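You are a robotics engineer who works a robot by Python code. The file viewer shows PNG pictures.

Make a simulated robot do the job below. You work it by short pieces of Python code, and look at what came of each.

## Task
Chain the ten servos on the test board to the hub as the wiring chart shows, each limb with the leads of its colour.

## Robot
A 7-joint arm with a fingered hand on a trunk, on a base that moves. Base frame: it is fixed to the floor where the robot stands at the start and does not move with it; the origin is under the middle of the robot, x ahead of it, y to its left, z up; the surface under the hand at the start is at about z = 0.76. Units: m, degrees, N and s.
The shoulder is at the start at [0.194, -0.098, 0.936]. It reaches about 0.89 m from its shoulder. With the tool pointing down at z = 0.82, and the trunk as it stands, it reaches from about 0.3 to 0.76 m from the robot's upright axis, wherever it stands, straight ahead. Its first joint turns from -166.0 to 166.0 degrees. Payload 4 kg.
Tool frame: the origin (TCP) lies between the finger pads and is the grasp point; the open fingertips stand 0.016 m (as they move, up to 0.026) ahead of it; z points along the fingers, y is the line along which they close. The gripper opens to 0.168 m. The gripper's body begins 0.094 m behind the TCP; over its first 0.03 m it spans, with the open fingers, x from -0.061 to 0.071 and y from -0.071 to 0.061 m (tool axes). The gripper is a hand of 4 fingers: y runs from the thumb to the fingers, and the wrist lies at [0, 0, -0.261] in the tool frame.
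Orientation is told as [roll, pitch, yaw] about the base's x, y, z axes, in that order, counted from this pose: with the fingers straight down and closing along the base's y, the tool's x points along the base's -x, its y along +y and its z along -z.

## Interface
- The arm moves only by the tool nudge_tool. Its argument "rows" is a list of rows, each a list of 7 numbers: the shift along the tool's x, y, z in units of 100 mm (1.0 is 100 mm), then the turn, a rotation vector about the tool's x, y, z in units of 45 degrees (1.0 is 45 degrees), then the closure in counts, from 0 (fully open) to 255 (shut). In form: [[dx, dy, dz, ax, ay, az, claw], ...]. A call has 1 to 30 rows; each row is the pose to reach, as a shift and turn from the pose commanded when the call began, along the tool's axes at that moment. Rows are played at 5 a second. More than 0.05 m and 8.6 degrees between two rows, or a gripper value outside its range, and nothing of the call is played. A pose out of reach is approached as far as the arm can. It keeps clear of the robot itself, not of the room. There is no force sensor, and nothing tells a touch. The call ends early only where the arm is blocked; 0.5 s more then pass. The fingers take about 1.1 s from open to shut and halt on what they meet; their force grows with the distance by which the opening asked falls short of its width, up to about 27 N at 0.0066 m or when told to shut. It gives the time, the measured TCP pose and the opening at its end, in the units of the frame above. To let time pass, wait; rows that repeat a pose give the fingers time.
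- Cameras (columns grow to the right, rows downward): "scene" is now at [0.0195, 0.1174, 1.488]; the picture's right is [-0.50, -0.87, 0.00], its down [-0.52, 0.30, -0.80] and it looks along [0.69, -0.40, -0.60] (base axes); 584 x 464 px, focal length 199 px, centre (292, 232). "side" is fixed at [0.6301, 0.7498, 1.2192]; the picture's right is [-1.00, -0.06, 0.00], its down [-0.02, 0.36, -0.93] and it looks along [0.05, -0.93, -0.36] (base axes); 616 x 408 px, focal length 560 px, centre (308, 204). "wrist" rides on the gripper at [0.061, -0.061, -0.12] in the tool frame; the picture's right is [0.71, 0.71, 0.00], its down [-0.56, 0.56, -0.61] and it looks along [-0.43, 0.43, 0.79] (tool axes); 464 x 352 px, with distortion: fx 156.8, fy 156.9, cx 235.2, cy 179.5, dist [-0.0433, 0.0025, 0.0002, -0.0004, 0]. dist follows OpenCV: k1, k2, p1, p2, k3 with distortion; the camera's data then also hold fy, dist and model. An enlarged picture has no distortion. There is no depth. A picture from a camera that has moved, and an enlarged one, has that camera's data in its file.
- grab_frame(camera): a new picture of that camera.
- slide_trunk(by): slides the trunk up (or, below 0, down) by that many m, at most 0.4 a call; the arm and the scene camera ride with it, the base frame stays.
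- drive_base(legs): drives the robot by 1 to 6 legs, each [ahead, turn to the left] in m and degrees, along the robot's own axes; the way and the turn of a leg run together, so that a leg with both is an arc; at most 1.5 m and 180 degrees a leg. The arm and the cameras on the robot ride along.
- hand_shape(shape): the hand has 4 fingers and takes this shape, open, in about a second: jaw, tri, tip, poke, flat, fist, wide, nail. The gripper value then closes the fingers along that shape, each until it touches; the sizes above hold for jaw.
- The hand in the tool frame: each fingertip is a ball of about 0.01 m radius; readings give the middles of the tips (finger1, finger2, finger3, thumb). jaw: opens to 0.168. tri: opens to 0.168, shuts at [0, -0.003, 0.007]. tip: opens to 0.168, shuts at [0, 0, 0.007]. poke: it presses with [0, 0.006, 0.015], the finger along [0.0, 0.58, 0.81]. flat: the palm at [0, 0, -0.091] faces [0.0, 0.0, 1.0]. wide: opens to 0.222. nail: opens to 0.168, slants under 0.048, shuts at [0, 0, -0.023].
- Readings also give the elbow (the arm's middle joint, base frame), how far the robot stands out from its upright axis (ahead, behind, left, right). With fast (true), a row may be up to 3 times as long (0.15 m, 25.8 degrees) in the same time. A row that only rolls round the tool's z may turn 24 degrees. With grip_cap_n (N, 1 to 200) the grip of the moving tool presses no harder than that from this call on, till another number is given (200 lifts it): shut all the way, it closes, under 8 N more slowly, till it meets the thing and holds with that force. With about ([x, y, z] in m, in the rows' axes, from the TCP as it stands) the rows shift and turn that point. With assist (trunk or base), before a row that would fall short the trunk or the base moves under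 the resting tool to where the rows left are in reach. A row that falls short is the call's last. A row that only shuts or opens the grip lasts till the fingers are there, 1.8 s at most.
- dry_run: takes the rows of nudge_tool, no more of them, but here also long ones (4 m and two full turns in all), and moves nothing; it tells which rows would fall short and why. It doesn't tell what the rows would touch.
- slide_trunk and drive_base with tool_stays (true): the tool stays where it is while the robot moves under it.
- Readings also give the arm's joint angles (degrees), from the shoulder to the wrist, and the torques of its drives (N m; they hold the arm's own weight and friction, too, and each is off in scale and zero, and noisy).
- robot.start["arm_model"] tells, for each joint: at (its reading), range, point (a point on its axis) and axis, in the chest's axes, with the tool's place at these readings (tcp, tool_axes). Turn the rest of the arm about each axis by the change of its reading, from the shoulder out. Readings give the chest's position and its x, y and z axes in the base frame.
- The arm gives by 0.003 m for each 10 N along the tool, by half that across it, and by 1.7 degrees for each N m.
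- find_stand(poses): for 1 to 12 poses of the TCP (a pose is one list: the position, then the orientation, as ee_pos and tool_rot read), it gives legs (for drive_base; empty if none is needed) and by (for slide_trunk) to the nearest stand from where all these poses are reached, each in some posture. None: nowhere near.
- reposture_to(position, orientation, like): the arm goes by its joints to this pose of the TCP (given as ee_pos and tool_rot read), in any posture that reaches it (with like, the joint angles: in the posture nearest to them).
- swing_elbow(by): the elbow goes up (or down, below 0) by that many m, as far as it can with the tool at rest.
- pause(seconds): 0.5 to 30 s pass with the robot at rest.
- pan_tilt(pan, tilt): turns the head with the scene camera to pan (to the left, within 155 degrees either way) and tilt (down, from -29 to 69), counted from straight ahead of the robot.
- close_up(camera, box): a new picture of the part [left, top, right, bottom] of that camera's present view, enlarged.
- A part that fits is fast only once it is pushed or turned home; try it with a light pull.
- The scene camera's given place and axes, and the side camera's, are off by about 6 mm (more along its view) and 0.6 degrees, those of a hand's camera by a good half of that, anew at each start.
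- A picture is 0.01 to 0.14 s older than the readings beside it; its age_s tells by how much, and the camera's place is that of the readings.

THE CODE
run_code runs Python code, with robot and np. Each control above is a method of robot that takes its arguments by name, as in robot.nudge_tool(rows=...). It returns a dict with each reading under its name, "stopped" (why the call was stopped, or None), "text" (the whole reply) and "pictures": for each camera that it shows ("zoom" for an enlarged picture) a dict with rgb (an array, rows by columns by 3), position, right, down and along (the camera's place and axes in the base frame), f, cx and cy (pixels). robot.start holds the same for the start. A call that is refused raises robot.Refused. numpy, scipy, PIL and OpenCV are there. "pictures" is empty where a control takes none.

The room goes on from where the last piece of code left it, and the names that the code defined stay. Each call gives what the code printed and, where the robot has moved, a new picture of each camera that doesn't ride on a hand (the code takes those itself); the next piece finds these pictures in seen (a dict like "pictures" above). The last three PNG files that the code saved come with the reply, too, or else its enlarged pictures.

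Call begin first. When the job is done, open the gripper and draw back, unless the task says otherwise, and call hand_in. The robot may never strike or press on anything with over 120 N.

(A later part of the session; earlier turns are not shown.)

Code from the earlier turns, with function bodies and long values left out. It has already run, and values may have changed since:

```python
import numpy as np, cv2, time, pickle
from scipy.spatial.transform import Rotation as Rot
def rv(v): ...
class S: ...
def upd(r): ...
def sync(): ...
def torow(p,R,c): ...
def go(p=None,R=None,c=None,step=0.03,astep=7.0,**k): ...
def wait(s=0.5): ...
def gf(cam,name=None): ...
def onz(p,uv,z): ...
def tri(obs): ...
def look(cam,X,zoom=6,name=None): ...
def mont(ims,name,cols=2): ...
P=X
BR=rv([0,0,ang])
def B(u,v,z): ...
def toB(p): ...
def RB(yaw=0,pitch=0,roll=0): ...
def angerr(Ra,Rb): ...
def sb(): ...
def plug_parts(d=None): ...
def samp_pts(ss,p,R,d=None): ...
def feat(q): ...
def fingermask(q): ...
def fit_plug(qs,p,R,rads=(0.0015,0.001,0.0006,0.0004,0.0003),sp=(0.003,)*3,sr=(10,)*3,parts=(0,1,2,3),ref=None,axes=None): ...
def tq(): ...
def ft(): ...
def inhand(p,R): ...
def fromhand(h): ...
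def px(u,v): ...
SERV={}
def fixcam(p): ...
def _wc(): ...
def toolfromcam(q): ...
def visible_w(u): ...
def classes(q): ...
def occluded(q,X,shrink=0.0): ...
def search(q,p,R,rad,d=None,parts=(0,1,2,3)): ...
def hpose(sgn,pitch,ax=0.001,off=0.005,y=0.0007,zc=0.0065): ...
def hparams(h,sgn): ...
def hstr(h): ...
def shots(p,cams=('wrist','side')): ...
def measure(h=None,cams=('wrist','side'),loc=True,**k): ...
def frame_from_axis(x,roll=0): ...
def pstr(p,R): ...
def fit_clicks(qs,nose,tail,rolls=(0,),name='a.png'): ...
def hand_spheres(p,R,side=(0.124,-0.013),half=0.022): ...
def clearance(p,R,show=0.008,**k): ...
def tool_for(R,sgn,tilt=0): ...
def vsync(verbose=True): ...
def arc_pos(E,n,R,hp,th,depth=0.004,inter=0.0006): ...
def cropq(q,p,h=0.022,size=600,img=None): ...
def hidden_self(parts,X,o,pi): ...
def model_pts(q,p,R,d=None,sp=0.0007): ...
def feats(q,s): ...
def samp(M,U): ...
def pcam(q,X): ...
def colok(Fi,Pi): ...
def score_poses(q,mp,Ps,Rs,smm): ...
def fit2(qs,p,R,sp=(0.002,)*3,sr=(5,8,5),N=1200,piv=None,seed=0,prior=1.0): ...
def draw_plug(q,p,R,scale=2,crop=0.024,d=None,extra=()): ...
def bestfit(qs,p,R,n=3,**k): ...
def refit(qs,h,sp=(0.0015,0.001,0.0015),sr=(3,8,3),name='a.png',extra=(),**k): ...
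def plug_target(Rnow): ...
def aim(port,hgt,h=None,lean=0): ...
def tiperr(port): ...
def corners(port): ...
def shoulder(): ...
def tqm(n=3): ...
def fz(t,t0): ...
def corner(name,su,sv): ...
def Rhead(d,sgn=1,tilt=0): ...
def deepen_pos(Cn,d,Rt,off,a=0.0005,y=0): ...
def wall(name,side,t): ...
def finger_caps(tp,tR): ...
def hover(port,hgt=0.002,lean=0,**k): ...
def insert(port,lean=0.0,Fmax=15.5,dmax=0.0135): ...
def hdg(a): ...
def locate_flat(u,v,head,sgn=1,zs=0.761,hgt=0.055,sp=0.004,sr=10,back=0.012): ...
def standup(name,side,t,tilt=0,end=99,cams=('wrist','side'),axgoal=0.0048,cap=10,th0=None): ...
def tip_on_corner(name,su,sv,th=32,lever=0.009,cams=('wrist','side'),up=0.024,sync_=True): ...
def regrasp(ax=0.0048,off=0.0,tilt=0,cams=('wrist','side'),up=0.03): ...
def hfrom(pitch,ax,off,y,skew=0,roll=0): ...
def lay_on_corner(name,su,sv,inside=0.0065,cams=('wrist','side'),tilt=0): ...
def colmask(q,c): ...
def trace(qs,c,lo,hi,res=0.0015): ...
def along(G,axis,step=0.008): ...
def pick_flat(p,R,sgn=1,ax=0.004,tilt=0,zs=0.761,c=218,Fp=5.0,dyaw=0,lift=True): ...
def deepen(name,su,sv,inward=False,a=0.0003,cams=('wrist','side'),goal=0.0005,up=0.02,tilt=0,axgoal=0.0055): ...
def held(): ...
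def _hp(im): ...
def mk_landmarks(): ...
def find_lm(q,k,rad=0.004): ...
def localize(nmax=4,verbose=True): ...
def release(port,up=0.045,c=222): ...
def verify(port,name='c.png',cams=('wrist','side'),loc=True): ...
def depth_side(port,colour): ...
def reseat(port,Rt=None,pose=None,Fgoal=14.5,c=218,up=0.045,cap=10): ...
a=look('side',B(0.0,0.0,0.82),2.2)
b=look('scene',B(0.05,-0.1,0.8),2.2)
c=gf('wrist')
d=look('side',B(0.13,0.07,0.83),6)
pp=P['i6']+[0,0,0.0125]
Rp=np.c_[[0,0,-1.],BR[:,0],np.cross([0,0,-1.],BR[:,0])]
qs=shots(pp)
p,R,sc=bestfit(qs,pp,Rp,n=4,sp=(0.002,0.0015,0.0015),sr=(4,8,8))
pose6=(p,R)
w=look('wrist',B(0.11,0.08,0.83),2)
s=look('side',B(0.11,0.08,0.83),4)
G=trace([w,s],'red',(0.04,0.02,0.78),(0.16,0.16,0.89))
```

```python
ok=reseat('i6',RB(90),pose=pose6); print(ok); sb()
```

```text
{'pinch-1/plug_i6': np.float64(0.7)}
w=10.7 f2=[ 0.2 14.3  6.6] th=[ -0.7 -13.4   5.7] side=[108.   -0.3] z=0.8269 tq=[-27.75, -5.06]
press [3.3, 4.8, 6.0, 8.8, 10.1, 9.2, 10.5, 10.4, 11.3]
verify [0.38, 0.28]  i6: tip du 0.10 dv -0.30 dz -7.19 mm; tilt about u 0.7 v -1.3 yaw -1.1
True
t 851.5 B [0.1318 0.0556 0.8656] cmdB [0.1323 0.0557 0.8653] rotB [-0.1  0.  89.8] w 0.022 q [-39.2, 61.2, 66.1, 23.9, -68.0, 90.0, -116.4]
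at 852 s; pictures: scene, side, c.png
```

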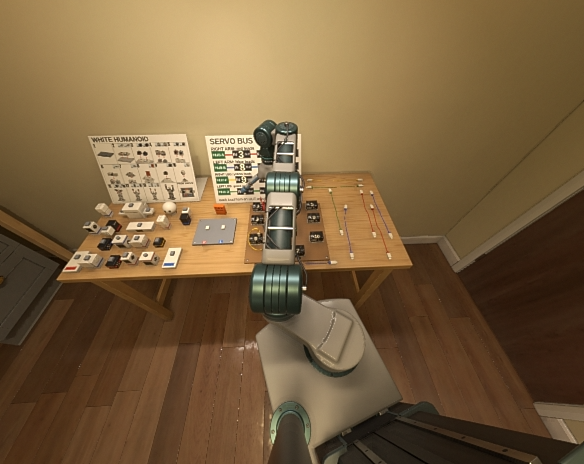

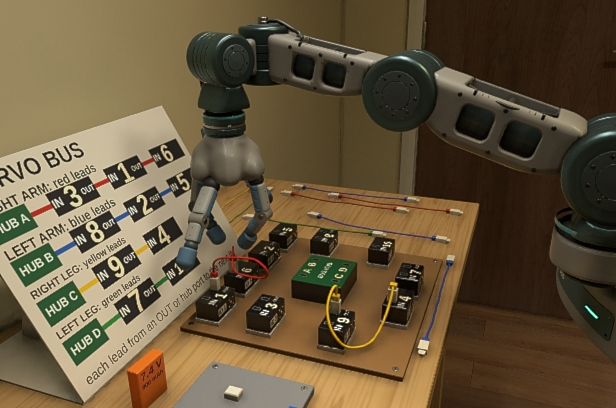

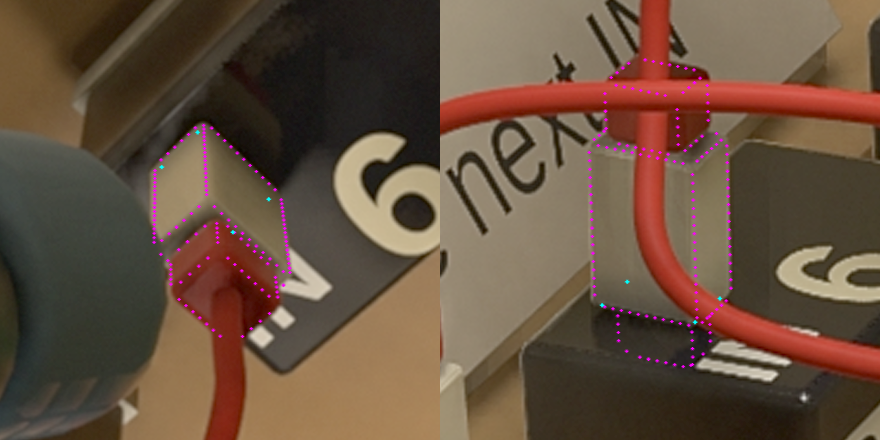

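```python
print(SERV); print([ (j['range']) for j in robot.start['arm_model']['joints']] if 'joints' in robot.start['arm_model'] else robot.start['arm_model'])
go(S.cp+[0,0,0.07],step=0.01)
go(B(0.0,-0.05,0.95),RB(45),step=0.025); go(B(-0.023,-0.244,0.92),RB(0),step=0.025); sb()
S.colour='green'; S.blue=False
p,R=locate_flat(-0.023,-0.244,180,1); sb()
```

```text
{'3': (np.float64(0.026621686826864072), np.float64(0.06262168682686407), np.float64(0.09838544678943659), np.float64(0.1523854467894366)), '1': (np.float64(0.10676570440079383), np.float64(0.14276570440079384), np.float64(0.09838491188568599), np.float64(0.152384911885686)), '6': (np.float64(0.10681252600544555), np.float64(0.14281252600544556), np.float64(0.015176109361186824), np.float64(0.06917610936118683)), '8': (np.float64(0.02660223611482303), np.float64(0.06260223611482303), np.float64(-0.1522326094434129), np.float64(-0.09823260944341292)), '2': (np.float64(0.1067602012698409), np.float64(0.1427602012698409), np.float64(-0.069009865836785), np.float64(-0.015009865836785008)), '5': (np.float64(0.10676351606359438), np.float64(0.1427635160635944), np.float64(-0.15218830803299602), np.float64(-0.09818830803299602)), '9': (np.float64(-0.07866676396069754), np.float64(-0.04266676396069753), np.float64(0.09838491188568599), np.float64(0.152384911885686)), '4': (np.float64(-0.14379992896957314), np.float64(-0.10779992896957315), np.float64(0.015142410326230468), np.float64(0.06914241032623047)), '7': (np.float64(-0.14380266547625917), np.float64(-0.10780266547625916), np.float64(-0.06907761692408292), np.float64(-0.015077616924082911)), '10': (np.float64(-0.07861926653967377), np.float64(-0.042619266539673774), np.float64(-0.1522835564495802), np.float64(-0.09828355644958019)), 'hub': (-0.04, 0.04, -0.045, 0.045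)}
{'at': [36.23, -49.22, -19.45, 98.28, -0.02, 101.18, -76.99], 'range': [[-164.0, 164.0], [-135.0, 135.0], [-84.0, 118.0], [2.0, 147.0], [-84.0, 84.0], [-115.0, 115.0], [-172.0, 172.0]], 'point': [[0.06, 0.0, -0.1597], [0.1939, -0.0981, -0.0797], [0.1939, -0.0981, 0.0001], [0.1418, -0.1101, 0.2593], [0.3372, -0.0651, 0.3356], [0.4088, -0.0485, 0.3501], [0.4088, -0.0485, 0.2801]], 'axis': [[0.0, 0.0, -1.0], [0.0, 0.0, -1.0], [-0.2248, 0.9744, 0.0], [-0.2248, 0.9744, 0.0], [0.1888, 0.0436, -0.981], [-0.2251, 0.9743, -0.0001], [0.0, -0.0001, -1.0]], 'slides': [False, False, False, False, False, False, False], 'tcp': [0.4088, -0.0485, 0.0893], 'tool_axes': [[-1.0, 0.0, 0.0], [0.0, 1.0, -0.0001], [0.0, -0.0001, -1.0]]}
t 857.5 B [-0.0239 -0.2424  0.9208] cmdB [-0.023 -0.244  0.92 ] rotB [-0.1  0.2 -0. ] w 0.022 q [-54.6, 116.6, 50.6, 39.3, -59.7, 90.2, -74.9]
found B [-0.0248 -0.2427  0.765 ] heading -179.6 down -0.0 roll -0.1 wide [ 0.007 -1.    -0.002] [0.41] [(0.0, 0.0, -0.0), (0.0, 0.0, -0.0)]
t 860.6 B [-0.0145 -0.2357  0.815 ] cmdB [-0.0146 -0.2356  0.816 ] rotB [-0.2  0.1 -0. ] w 0.0298 q [-65.8, 124.7, 75.2, 14.7, -63.0, 90.3, -68.6]
at 861 s; pictures: scene, side, a.png
```

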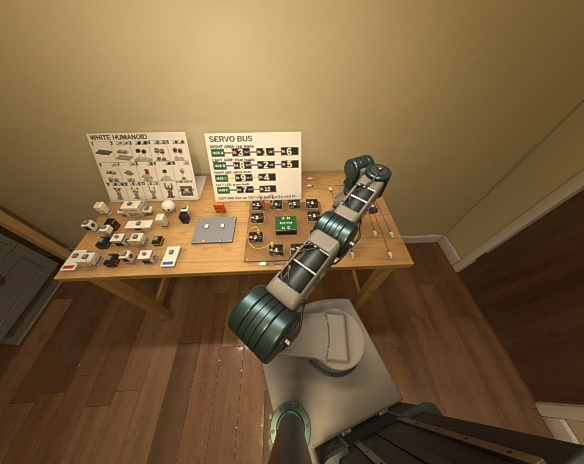

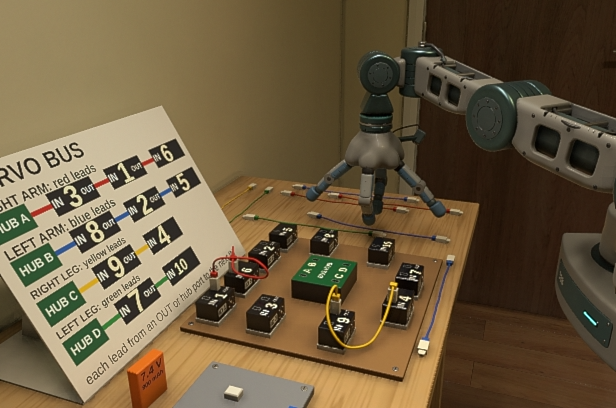

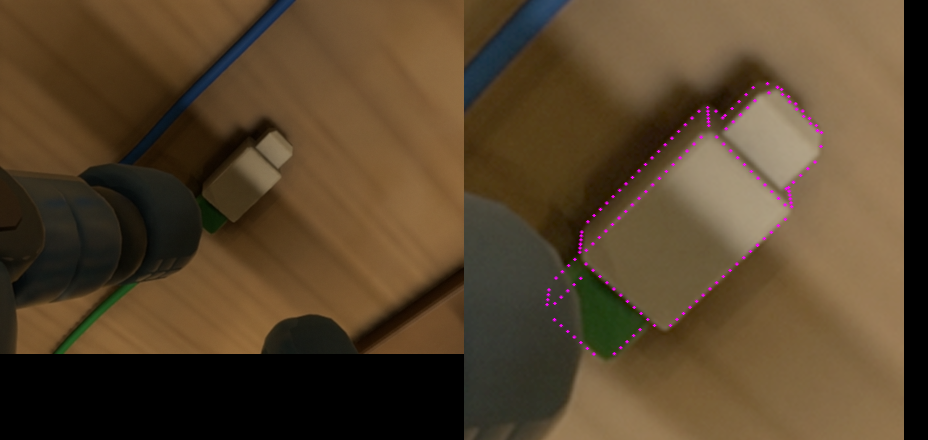

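```python
print([toB(onz(S.q,uv,0.763)) for uv in [(130,157),(180,108),(240,52)]])
ok=pick_flat(p,R,1,ax=0.004,c=222); print(ok); sb()
```

```text
[array([-0.0069, -0.2692,  0.763 ]), array([-0.027 , -0.2682,  0.763 ]), array([-0.0483, -0.2667,  0.763 ])]
{}
seen B [-0.0252 -0.2423  0.765 ] heading -179.1 down 0.0 roll -0.1 wide [ 0.016 -1.    -0.001] [0.44] [(0.0, 0.0, -0.0)]
down -0.0018 7.3 w=21.1 f2=[-0.3 19.8  6.9] th=[ -0.4 -19.9   7.1] side=[122.8 -14.1] z=0.7770 tq=[-22.98, -3.7]
w=8.6 f2=[-0.5 14.4  7. ] th=[ -0.1 -11.7   6.5] side=[118.7  -8.2] z=0.7786 tq=[-22.18, -3.75]
w=9.1 f2=[-0.5 14.4  7. ] th=[  0.3 -13.5   6.1] side=[111.9  -3.1] z=0.7950 tq=[-26.2, -4.95]
{'pitch': -1.7, 'ax': 0.0045, 'off': 0.0059, 'y': 0.0005} skew 0.0 roll 2.1 [0.4] [(0.0, 0.0, -0.0)]
True
t 871.7 B [-0.0201 -0.2426  0.7945] cmdB [-0.0212 -0.2423  0.7937] rotB [0.  0.2 0.8] w 0.0091 q [-65.8, 125.9, 79.5, 10.6, -64.7, 90.1, -68.9]
at 872 s; pictures: scene, side, a.png
```

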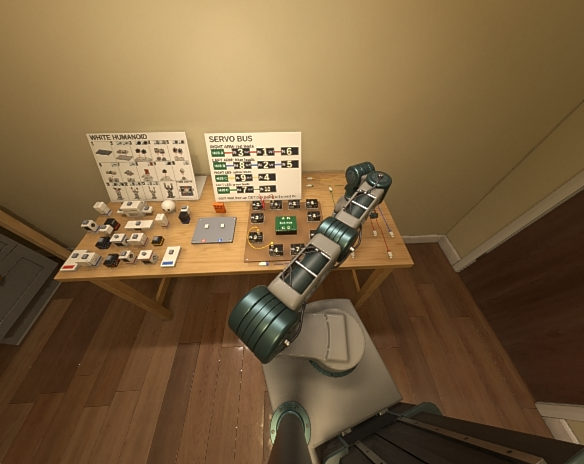

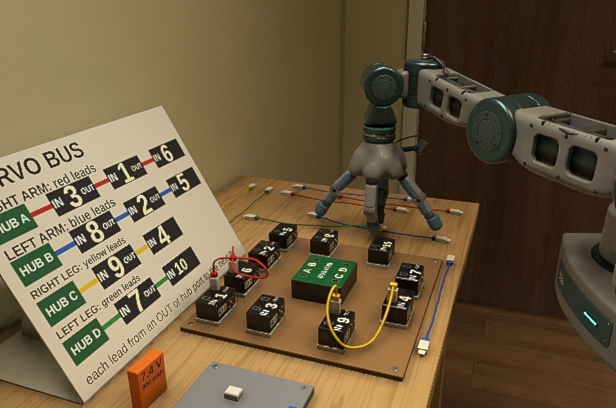

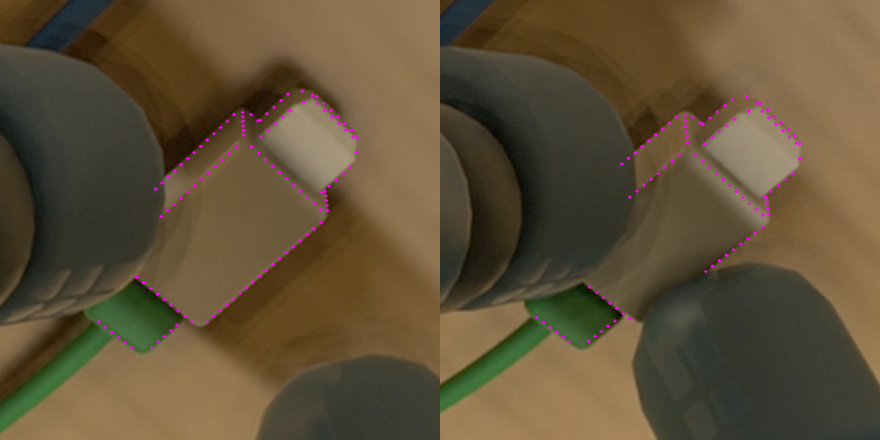

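```python
go(B(-0.03,-0.242,0.835),step=0.006); go(B(-0.10,-0.20,0.838),RB(-20),step=0.007,astep=4); wait(0.5); held(); print(ft())
deepen('10',-1,1); sb()
```

```text
w=8.7 f2=[ 0.2 15.2  6.8] th=[ -0.3 -12.7   7. ] side=[110.8  -2.7] z=0.8381 tq=[-18.24, -4.95]
{'pinch+1/s10': np.float64(0.8), 'pinch-1/s10': np.float64(0.8)}
loc 9 d [-0.4 -1.6 -1.4] sig [0.12 0.21 0.31] res 9.8 tcp-cmd [ 2.27 -0.63 -0.65]
{'pitch': -0.3, 'ax': 0.0044, 'off': 0.0063, 'y': 0.0008} skew -0.4 roll 1.5 [0.42, 0.34] [(0.0, 0.1, -0.0)]
{'pitch': 3.4, 'ax': 0.0051, 'off': 0.0012, 'y': 0.0008} skew -1.0 roll 1.3 [0.41, 0.37] [(0.0, 0.2, -0.0)]
{'pitch': 4.1, 'ax': 0.0051, 'off': 0.0005, 'y': 0.0007} skew -0.8 roll 2.0 [0.4, 0.37] [(0.0, 0.1, -0.0)]
{'pitch': 1.5, 'ax': 0.0052, 'off': 0.0009, 'y': 0.0008} skew -0.7 roll 1.2 [0.41, 0.34] [(0.0, 0.1, -0.0)]
w=8.0 f2=[ 0.1 12.1  6.2] th=[-0.4 -9.7  6. ] side=[110.8  -2.7] z=0.8380 tq=[-17.09, -4.77]
t 891.9 B [-0.0788 -0.0985  0.838 ] cmdB [-0.0788 -0.0985  0.838 ] rotB [  0.2   0.1 -45. ] w 0.008 q [-63.3, 103.9, 21.9, 104.8, -0.4, 53.2, -67.9]
at 892 s; pictures: scene, side, a.png
```

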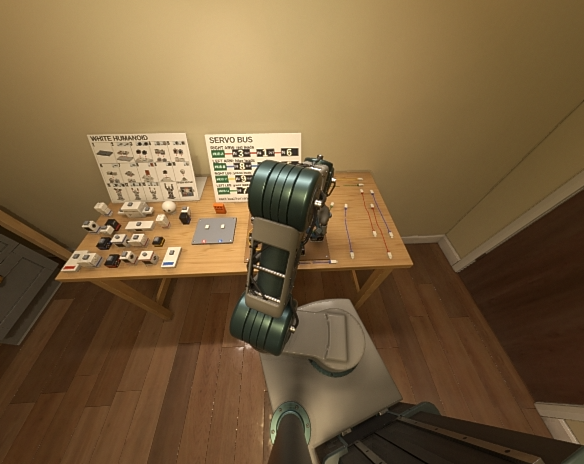

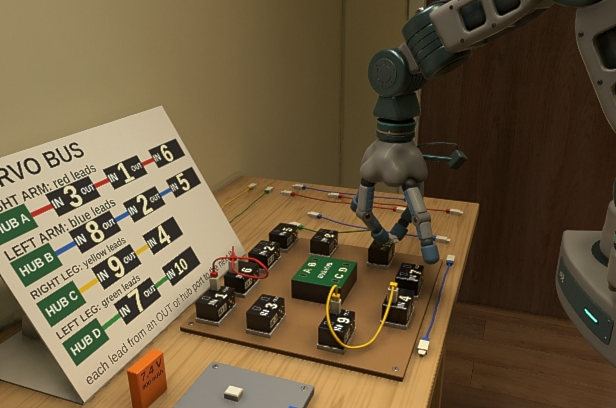

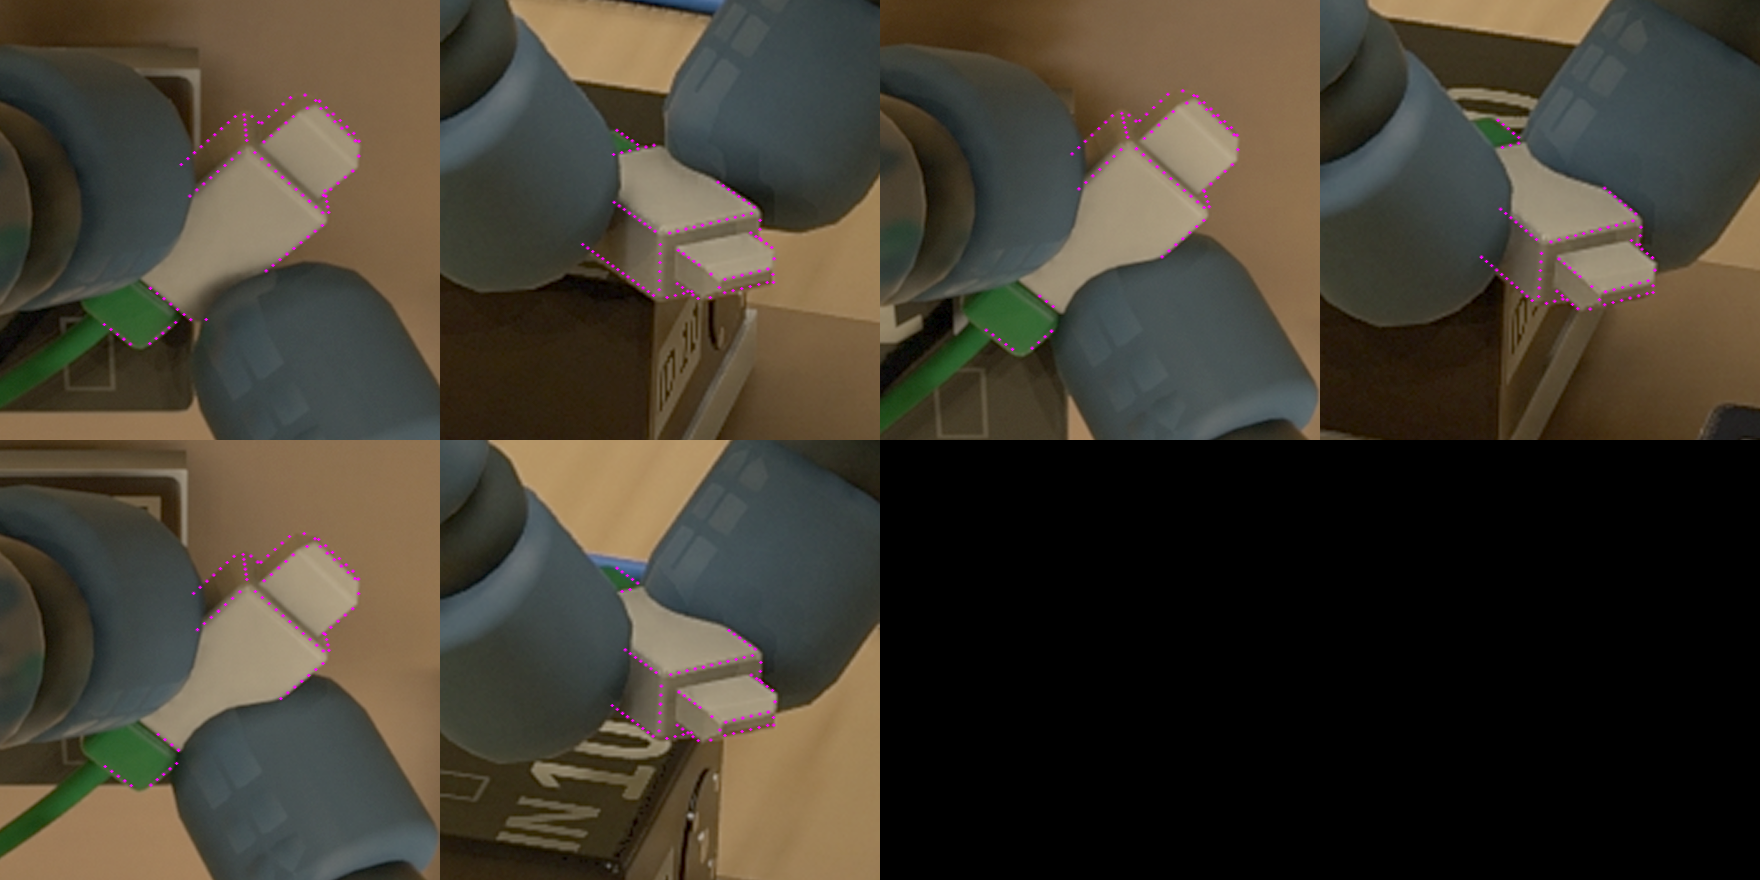

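```python
h=tip_on_corner('10',-1,1,th=30,lever=0.0095,sync_=False); print(ft())
```

```text
{}
{'pitch': 22.7, 'ax': 0.0053, 'off': 0.0005, 'y': 0.001} skew 0.7 roll -0.6 [0.47, 0.44] [(0.0, 0.1, -0.0), (0.0, 0.1, -0.0)]
w=6.8 f2=[ 0.1 12.1  6.2] th=[ -0.1 -11.    5.5] side=[110.8  -2.7] z=0.8338 tq=[-16.59, -4.83]
at 901 s; pictures: scene, side, a.png
```

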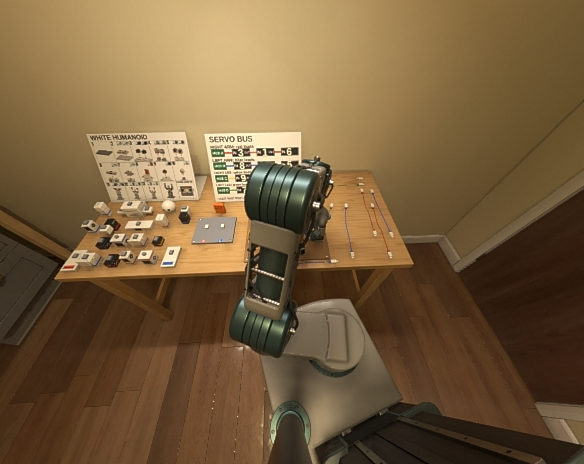

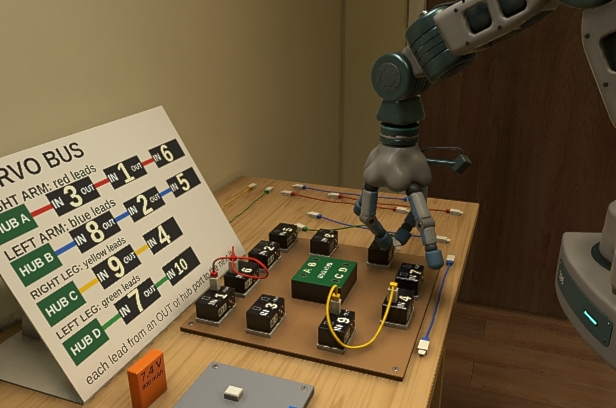

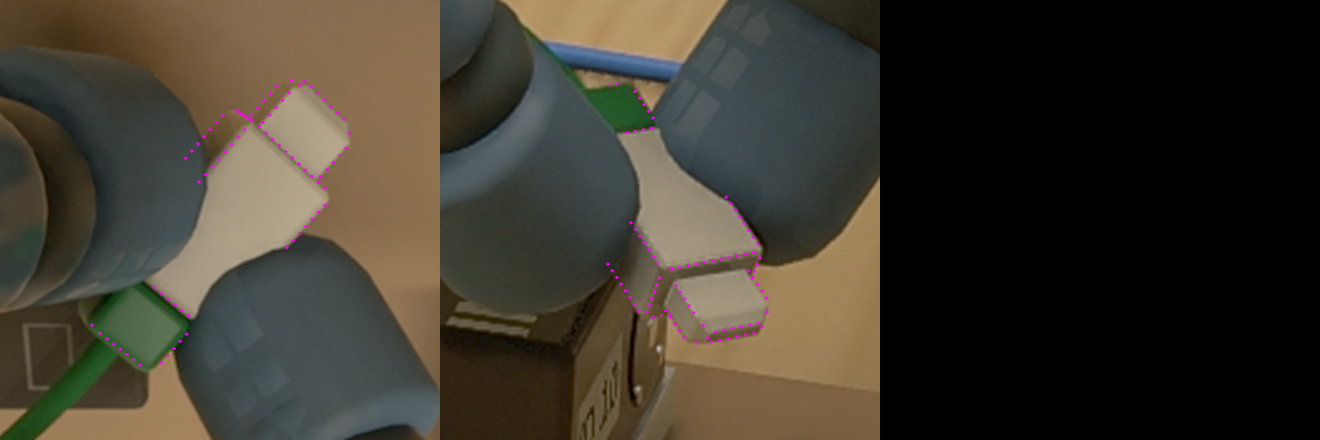

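```python
standup('10','R',-0.062,0,end=88); sb()
```

```text
{}
loc 6 d [-0.1 -1.1  1.1] sig [0.14 0.24 0.22] res 28.1 tcp-cmd [-0.14  0.23  0.83]
{'pitch': 20.5, 'ax': 0.0053, 'off': 0.0017, 'y': 0.0013} skew -0.3 roll -0.9 [0.46, 0.33] [(0.1, 0.6, -0.2)]
{'pitch': 48.2, 'ax': 0.0047, 'off': 0.0011, 'y': 0.0011} skew 1.1 roll -1.4 [0.34, 0.32] [(0.0, 0.2, -0.0)]
{'pitch': 80.9, 'ax': 0.0028, 'off': 0.001, 'y': 0.0006} skew -1.4 roll 3.2 [0.32, 0.31] [(0.1, 0.6, -0.2), (1.0, 2.1, -1.0), (1.0, 2.0, -1.0)]
w=4.5 f2=[ 0.1 12.1  6.2] th=[-0.2 -9.2  5.6] side=[97.4  5. ] z=0.8379 tq=[-17.73, -5.05]
t 917.4 B [-0.0639 -0.1579  0.8379] cmdB [-0.0639 -0.1579  0.8379] rotB [  0.3  -0.5 -90.1] w 0.0045 q [-54.5, 102.2, 24.1, 100.5, 0.6, 55.0, -30.7]
at 917 s; pictures: scene, side, a.png
```

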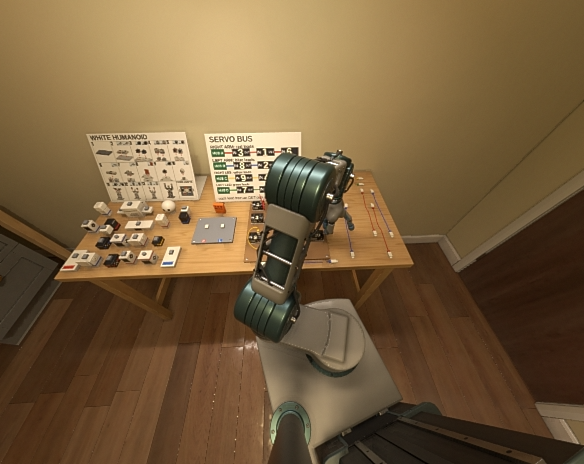

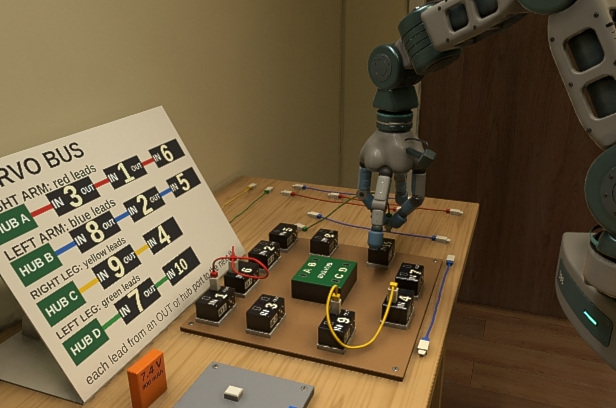

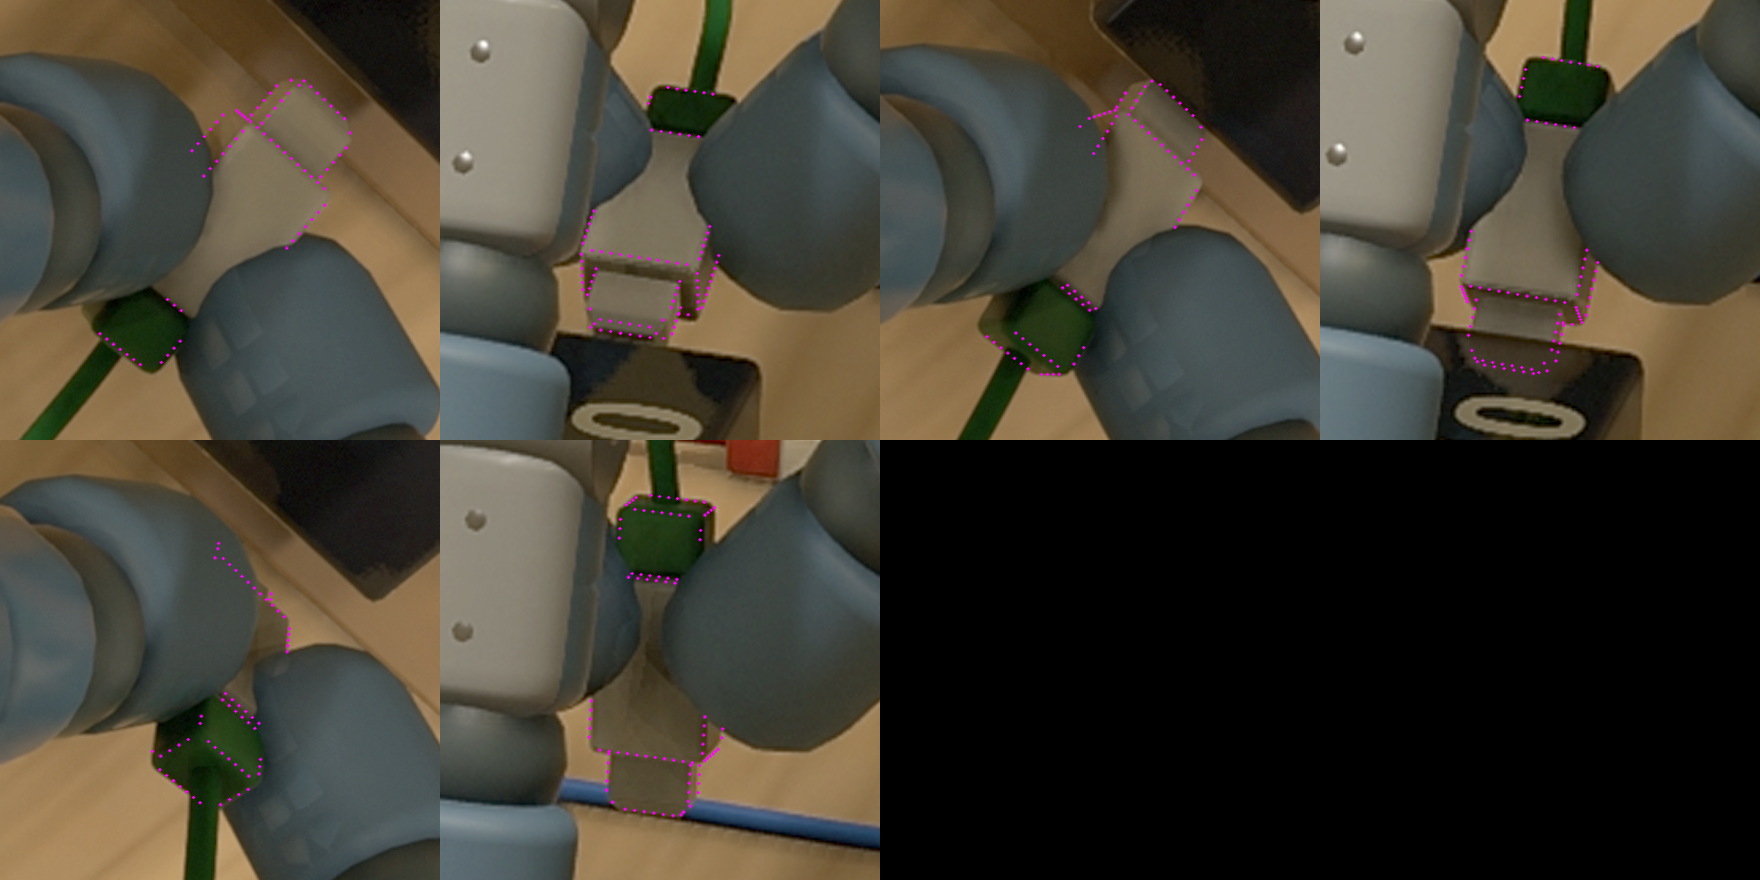

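```python
go(B(-0.05,-0.19,0.90),step=0.012); go(B(0.03,-0.22,1.02),step=0.015); go(B(0.03,-0.22,1.08),step=0.012); wait(1); held(); sb()
def dryw(way):
    return robot.dry_run(rows=[torow(np.array(p,float),R,S.c) for p,R in way])['text']
print(dryw([(B(0.03,-0.2,1.08),RB(0)),(B(0.0,0.0,1.08),RB(20)),(B(-0.09,-0.03,0.93),RB(30)),(B(-0.118,-0.03,0.86),RB(90,0,12)),(B(-0.118,-0.03,0.82),RB(90,0,12))]))
print(dryw([(B(0.03,-0.2,1.08),RB(-180)),(B(0.0,0.0,1.08),RB(-225)),(B(-0.09,-0.03,0.93),RB(-250)),(B(-0.118,-0.03,0.86),RB(90,0,12)),(B(-0.118,-0.03,0.82),RB(90,0,12))]))
print(BR.T@RB(90,0,12))
look('side',B(0.03,-0.22,0.96),2.5,'a.png')
```

```text
t 923.8 B [ 0.031  -0.221   1.0372] cmdB [ 0.03 -0.22  1.08] rotB [ -0.2  -0.5 -90.2] w 0.0037 q [7.8, 26.1, 8.0, 83.0, 27.4, 88.9, -43.8]
every row is in reach
fingertips at the last pose, as now bent (base frame): [[0.501, -0.113, 0.753], [0.519, -0.019, 0.772], [0.558, 0.068, 0.793], [0.538, -0.025, 0.772]]
would fall short: row 4, 5 (row 4: joint 2, 5 at its end (1 is at the shoulder); short by 0.033 m and 11.0 degrees; another posture of the arm reaches the last pose; with assist the robot looks for a place from which the rows are in reach)
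fingertips at the last pose, as now bent (base frame): [[0.501, -0.113, 0.753], [0.519, -0.019, 0.772], [0.558, 0.068, 0.793], [0.538, -0.025, 0.772]]
[[-0.     -1.      0.    ]
 [-0.9781  0.      0.2079]
 [-0.2079  0.     -0.9781]]
at 924 s; pictures: scene, side, a.png
```

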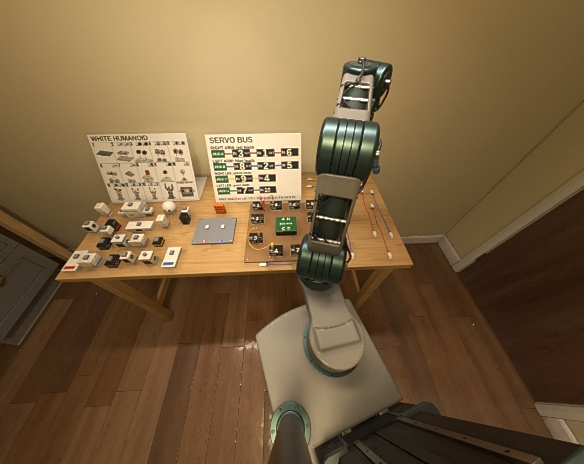

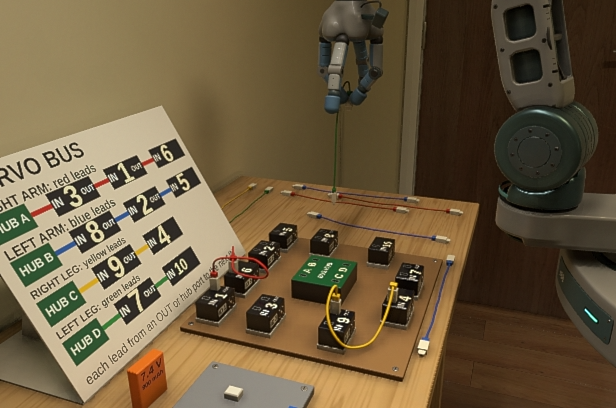

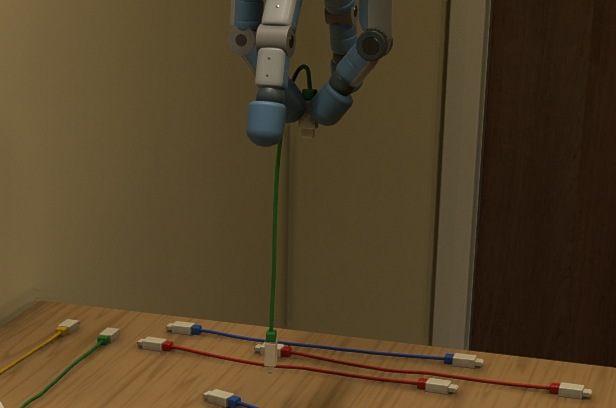

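```python
src='''
def play(poses,**k):
    i=0
    while i<len(poses):
        ch=[]
        for q in poses[i:i+30]:
            if ch and np.degrees(Rot.from_matrix(S.cR.T@q[1]).magnitude())>150: break
            ch.append(q)
        r=upd(robot.nudge_tool(rows=[torow(*q) for q in ch],**k)); i+=len(ch); S.last=r
        S.cp,S.cR,S.c=ch[-1][0].copy(),ch[-1][1].copy(),ch[-1][2]
        short=np.linalg.norm(S.p-S.cp)>0.012 or np.linalg.norm(angerr(S.R,S.cR))>5
        if r.get('stopped') or short:
            print(r['text'][:700]); wait(0.5); sync(); raise RuntimeError('move fell short')
    return r
def dryw(way):
    return robot.dry_run(rows=[torow(np.array(p,float),R,S.c) for p,R in way])['text'].split('fingertips')[0]
'''
open('lib27.py','w').write(src); exec(src)
sync(); print(dryw([(B(0.03,-0.22,1.06),RB(-90)),(B(0.03,-0.22,1.08),RB(-90))]))
go(B(0.03,-0.22,1.07),RB(-90),step=0.01); print(S.last['text']); sb()
```

```text
would fall short: row 1, 2 (row 1: the arm can't take that pose from this posture; short by 0.019 m and 0.0 degrees; another posture of the arm reaches the last pose; with assist the robot looks for a place from which the rows are in reach)

time: 924.7
ee_pos: [0.6139, -0.2499, 1.0457]
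tool_rot: [0.3, -0.3, -107.7]
grip_width: 0.0037
shape: tip
fingertips: [[0.0974, -0.0004, 0.005], [0.0001, 0.0108, 0.005], [-0.0973, 0.0002, 0.0051], [-0.0002, -0.0092, 0.0056]]
joint angles: [27.8, -1.6, 3.0, 87.2, 19.5, 89.5, -28.1]
joint torques: [0.45, -0.17, -12.11, -5.38, -0.04, 0.0, 0.02]
elbow: [0.3703, -0.0978, 1.2759]
out of reach, approached as far as the arm can: row 2 (row 2: the arm can't take that pose from this posture; short by 0.007 m and 0.0 degrees)
joints allow a turn about the tool's z of: [220.0, -200.0]
trunk travel left (down, up): [-0.496, 0.094]
robot x, y, heading: [0.1184, 0.004, -0.3]
stands out: [0.558, 0.255, 0.26
Traceback (most recent call last):
  File "code119", line 20, in <module>
    go(B(0.03,-0.22,1.07),RB(-90),step=0.01); print(S.last['text']); sb()
    ~~^^^^^^^^^^^^^^^^^^^^^^^^^^^^^^^^^^^^^^
RuntimeError: move fell short
at 925 s; pictures: scene, side
```

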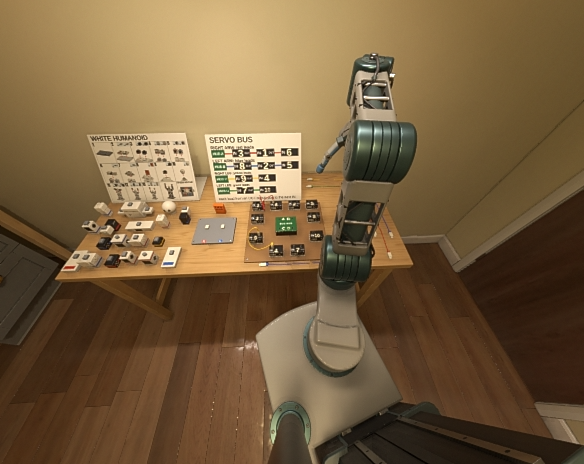

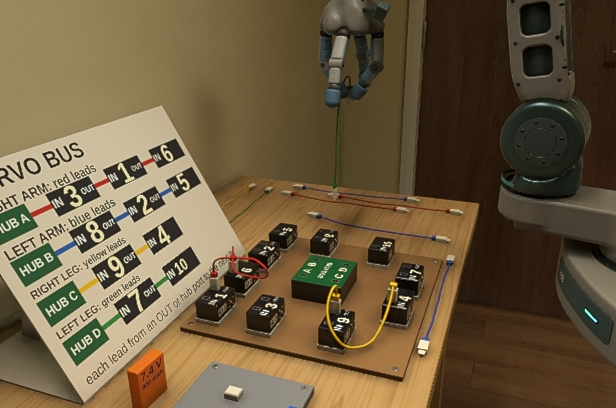

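```python
upd(robot.slide_trunk(by=0.07)); wait(0.5); sync(); sb(); print(S.r['chest position'])
print(dryw([(B(0.03,-0.22,1.07),RB(-90)),(B(0.03,-0.2,1.07),RB(0)),(B(0.0,0.0,1.07),RB(20)),(B(-0.09,-0.03,0.93),RB(30)),(B(-0.118,-0.03,0.86),RB(90,0,12)),(B(-0.118,-0.03,0.82),RB(90,0,12))]))
```

```text
t 927.6 B [ 0.0297 -0.2206  1.1158] cmdB [ 0.0297 -0.2206  1.1158] rotB [  0.4  -0.1 -90.1] w 0.0037 q [27.9, -1.5, 3.0, 86.7, 19.5, 89.9, -28.3]
[0.1187, -0.0004, 1.0789]
every row is in reach
at 928 s; pictures: scene, side
```

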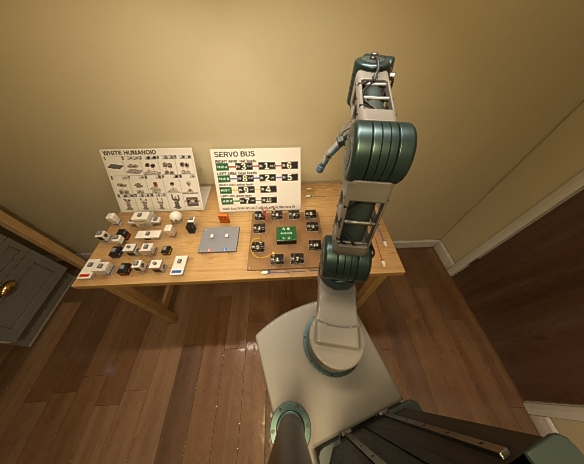

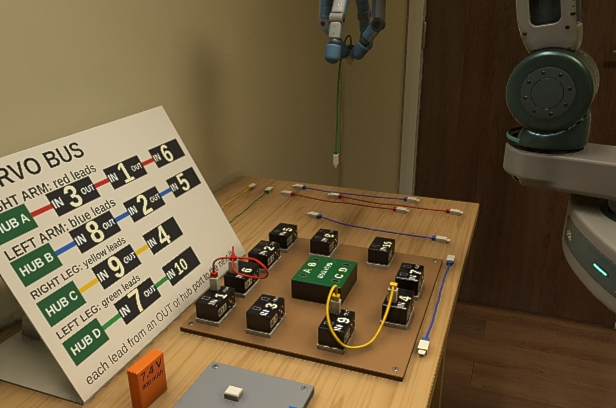

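```python
go(B(0.02,-0.2,1.08),RB(-8),step=0.015,astep=5); go(B(-0.03,-0.01,1.07),step=0.012); wait(2); held(); sb()
S.corr=None
def freeplug(guess=None):
    g=S.p+S.R@[-0.03*S.sgn,0,0.2] if guess is None else guess
    a=look('side',g,6); b=look('wrist',g,4); c=look('scene',g,6); S.fq=[a,b,c]; mont(S.fq,'a.png',3); return g
freeplug()
```

```text
t 937.7 B [-0.031  -0.0098  1.0698] cmdB [-0.03 -0.01  1.07] rotB [-0.1  0.3 -8.1] w 0.0037 q [17.3, -21.5, -9.1, 108.8, -0.1, 80.5, -60.3]
at 938 s; pictures: scene, side, a.png
```

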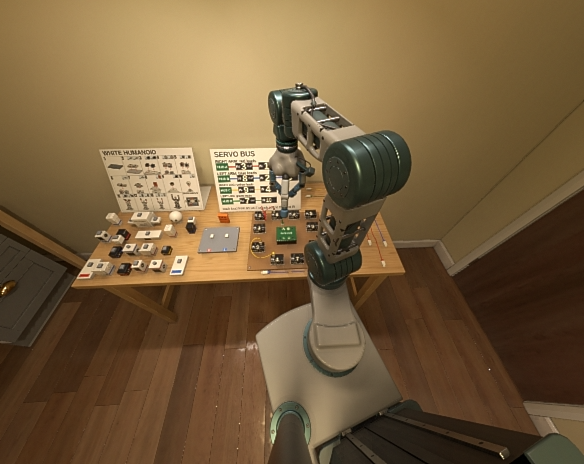

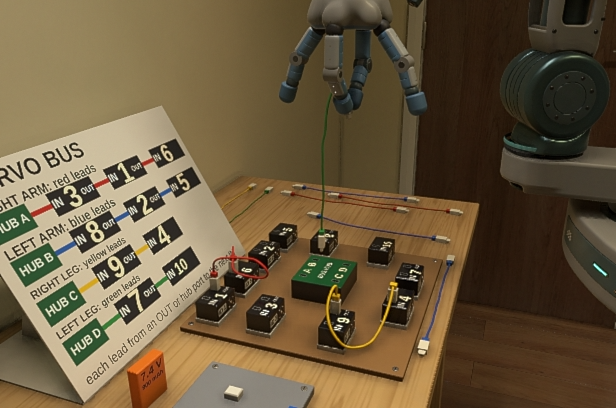

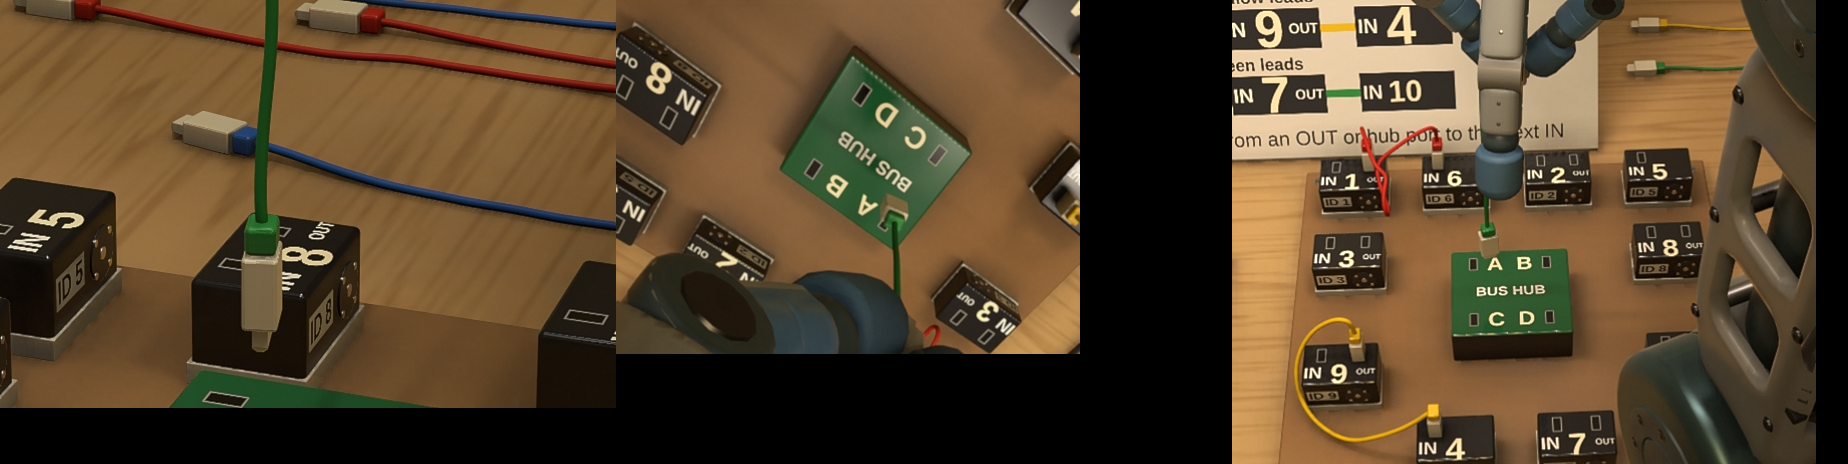

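```python
a,b,c=S.fq
X,e=tri([(a,(260,350)),(c,(257,256))]); print(toB(X),e)
Rp=BR@rv([0,0,-8])@np.c_[[0,0,-1.],[0,1.,0],[1.,0,0]]
for q in S.fq: q['caps']=finger_caps(S.p,S.R)
p,R,sc=bestfit([a,b],X+[0,0,0.017],Rp,n=3,sp=(0.003,0.003,0.003),sr=(25,5,5)); print(pstr(p,R),sc,S.spread); print('tip',toB(p+R[:,0]*0.017))
mont([draw_plug(q,p,R) for q in (a,b,c)],'a.png',3)
```

```text
[0.0014 0.0147 0.8421] [0.0005066167701787807, 0.0005066167701788066]
B [-0.0002  0.0166  0.8609] heading 112.7 down 88.9 roll 1.1 wide [-0.171  0.985  0.019] [0.37, 0.25] [(0.1, 0.2, -0.0), (0.0, 0.1, -0.0)]
tip [-0.0003  0.0169  0.8439]
at 938 s; pictures: a.png
```

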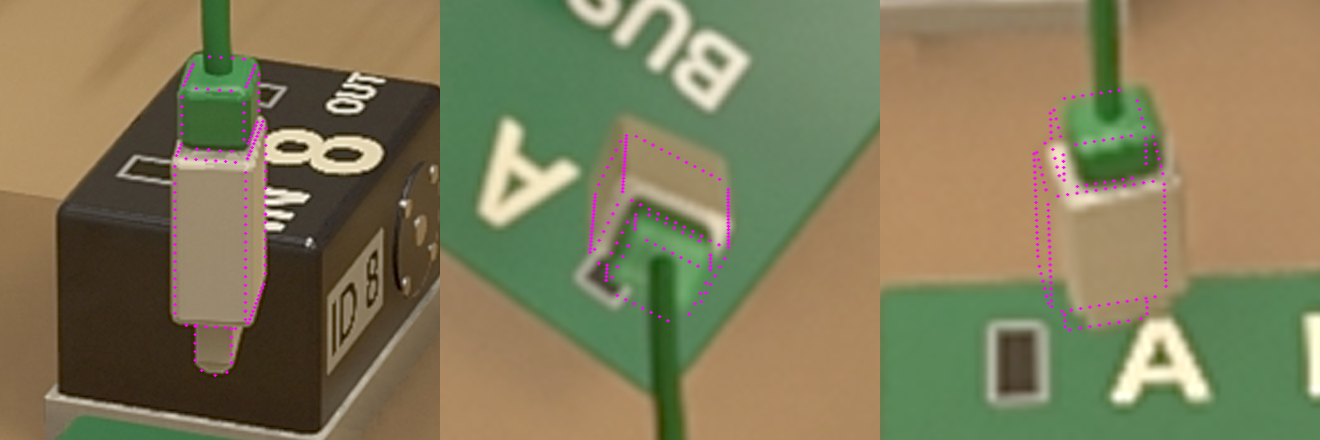

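```python
go(B(-0.014,-0.03,1.045),RB(-12),step=0.004); wait(2); a=look('side',B(0.0,0.0,0.83),5)
go(B(-0.02,-0.03,1.028),step=0.004); go(B(-0.05,-0.028,1.008),step=0.005); wait(0.5); b=look('side',B(0.0,0.0,0.83),5)
go(B(-0.085,-0.024,0.97),step=0.006); wait(0.5); c=look('side',B(-0.02,0.0,0.85),3.5); d=look('scene',B(-0.02,0.0,0.82),6)
mont([a,b,c,d],'a.png',2); sb()
```

```text
t 948.5 B [-0.0845 -0.0245  0.9719] cmdB [-0.085 -0.024  0.97 ] rotB [ -0.2   0.3 -11.8] w 0.0037 q [17.8, -23.7, -16.5, 135.8, -0.3, 61.0, -54.6]
at 949 s; pictures: scene, side, a.png
```

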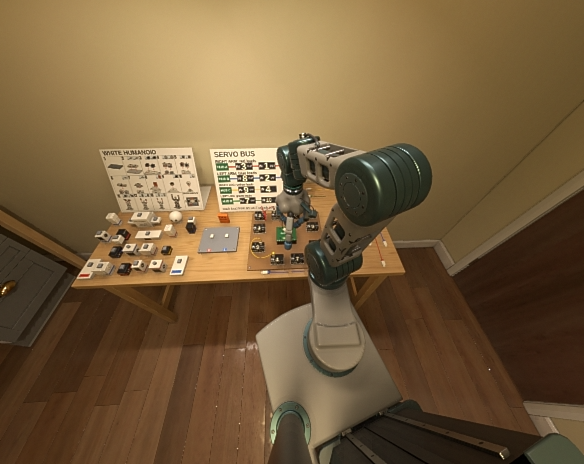

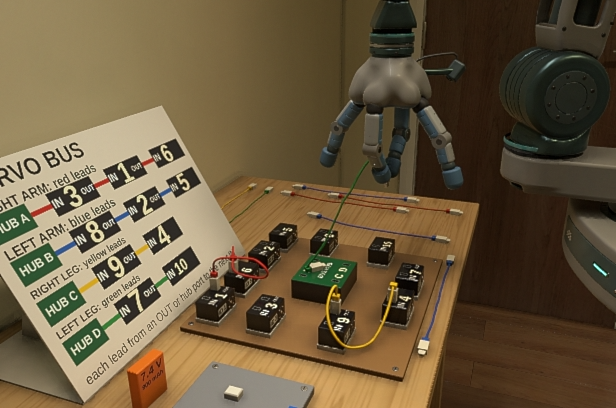

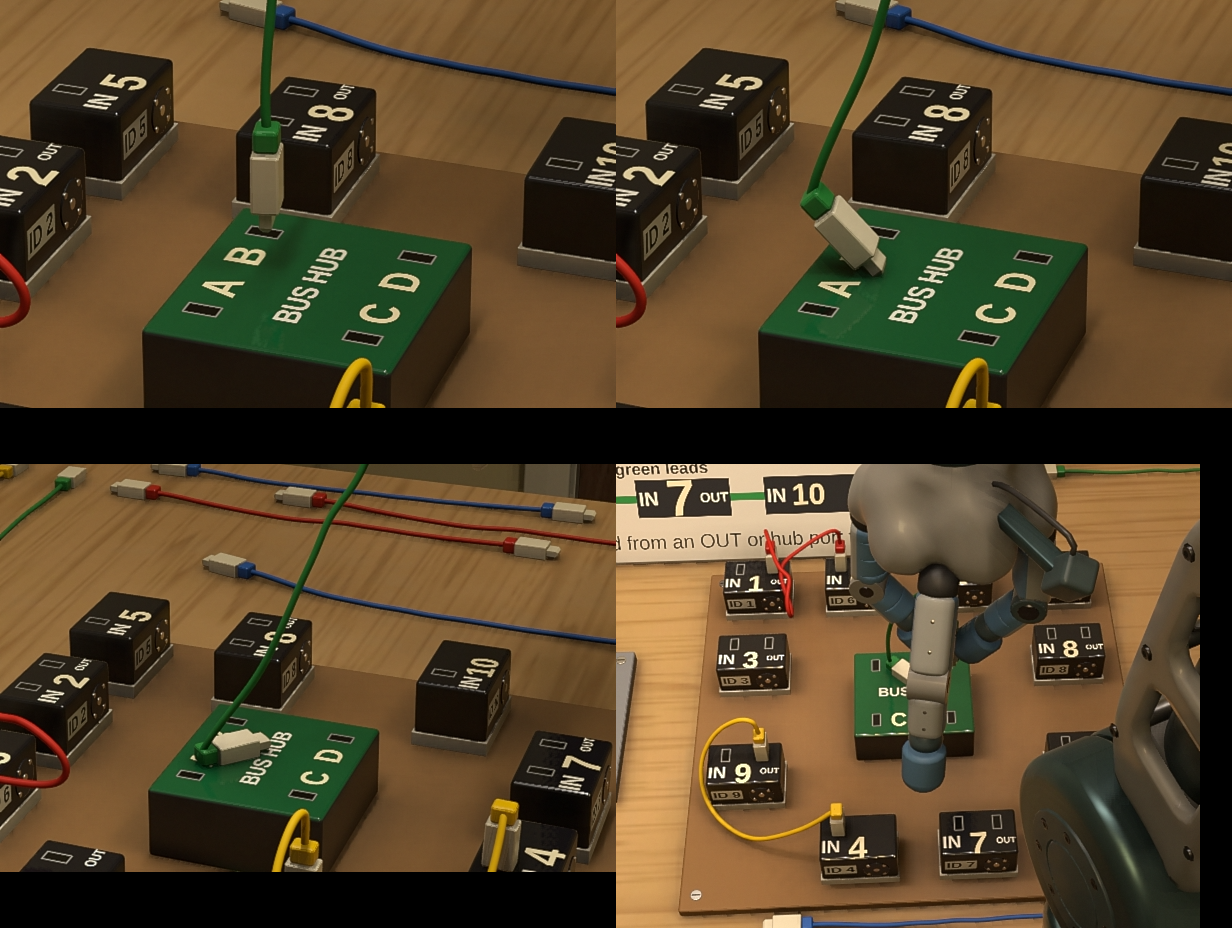

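```python
go(B(-0.04,-0.028,1.01),step=0.006); go(B(-0.005,-0.03,1.04),step=0.005); wait(2); a=look('side',B(0.0,0.0,0.83),5)
go(B(-0.012,-0.03,1.029),step=0.003); go(B(-0.035,-0.03,1.024),step=0.004); wait(0.5); b=look('side',B(0.0,0.0,0.83),5)
mont([a,b],'a.png',2); sb()
```

```text
t 959.2 B [-0.0349 -0.0289  1.0253] cmdB [-0.035 -0.03   1.024] rotB [ -0.2   0.3 -11.8] w 0.0037 q [19.4, -21.0, -9.9, 118.6, -0.4, 71.7, -58.9]
at 960 s; pictures: scene, side, a.png
```

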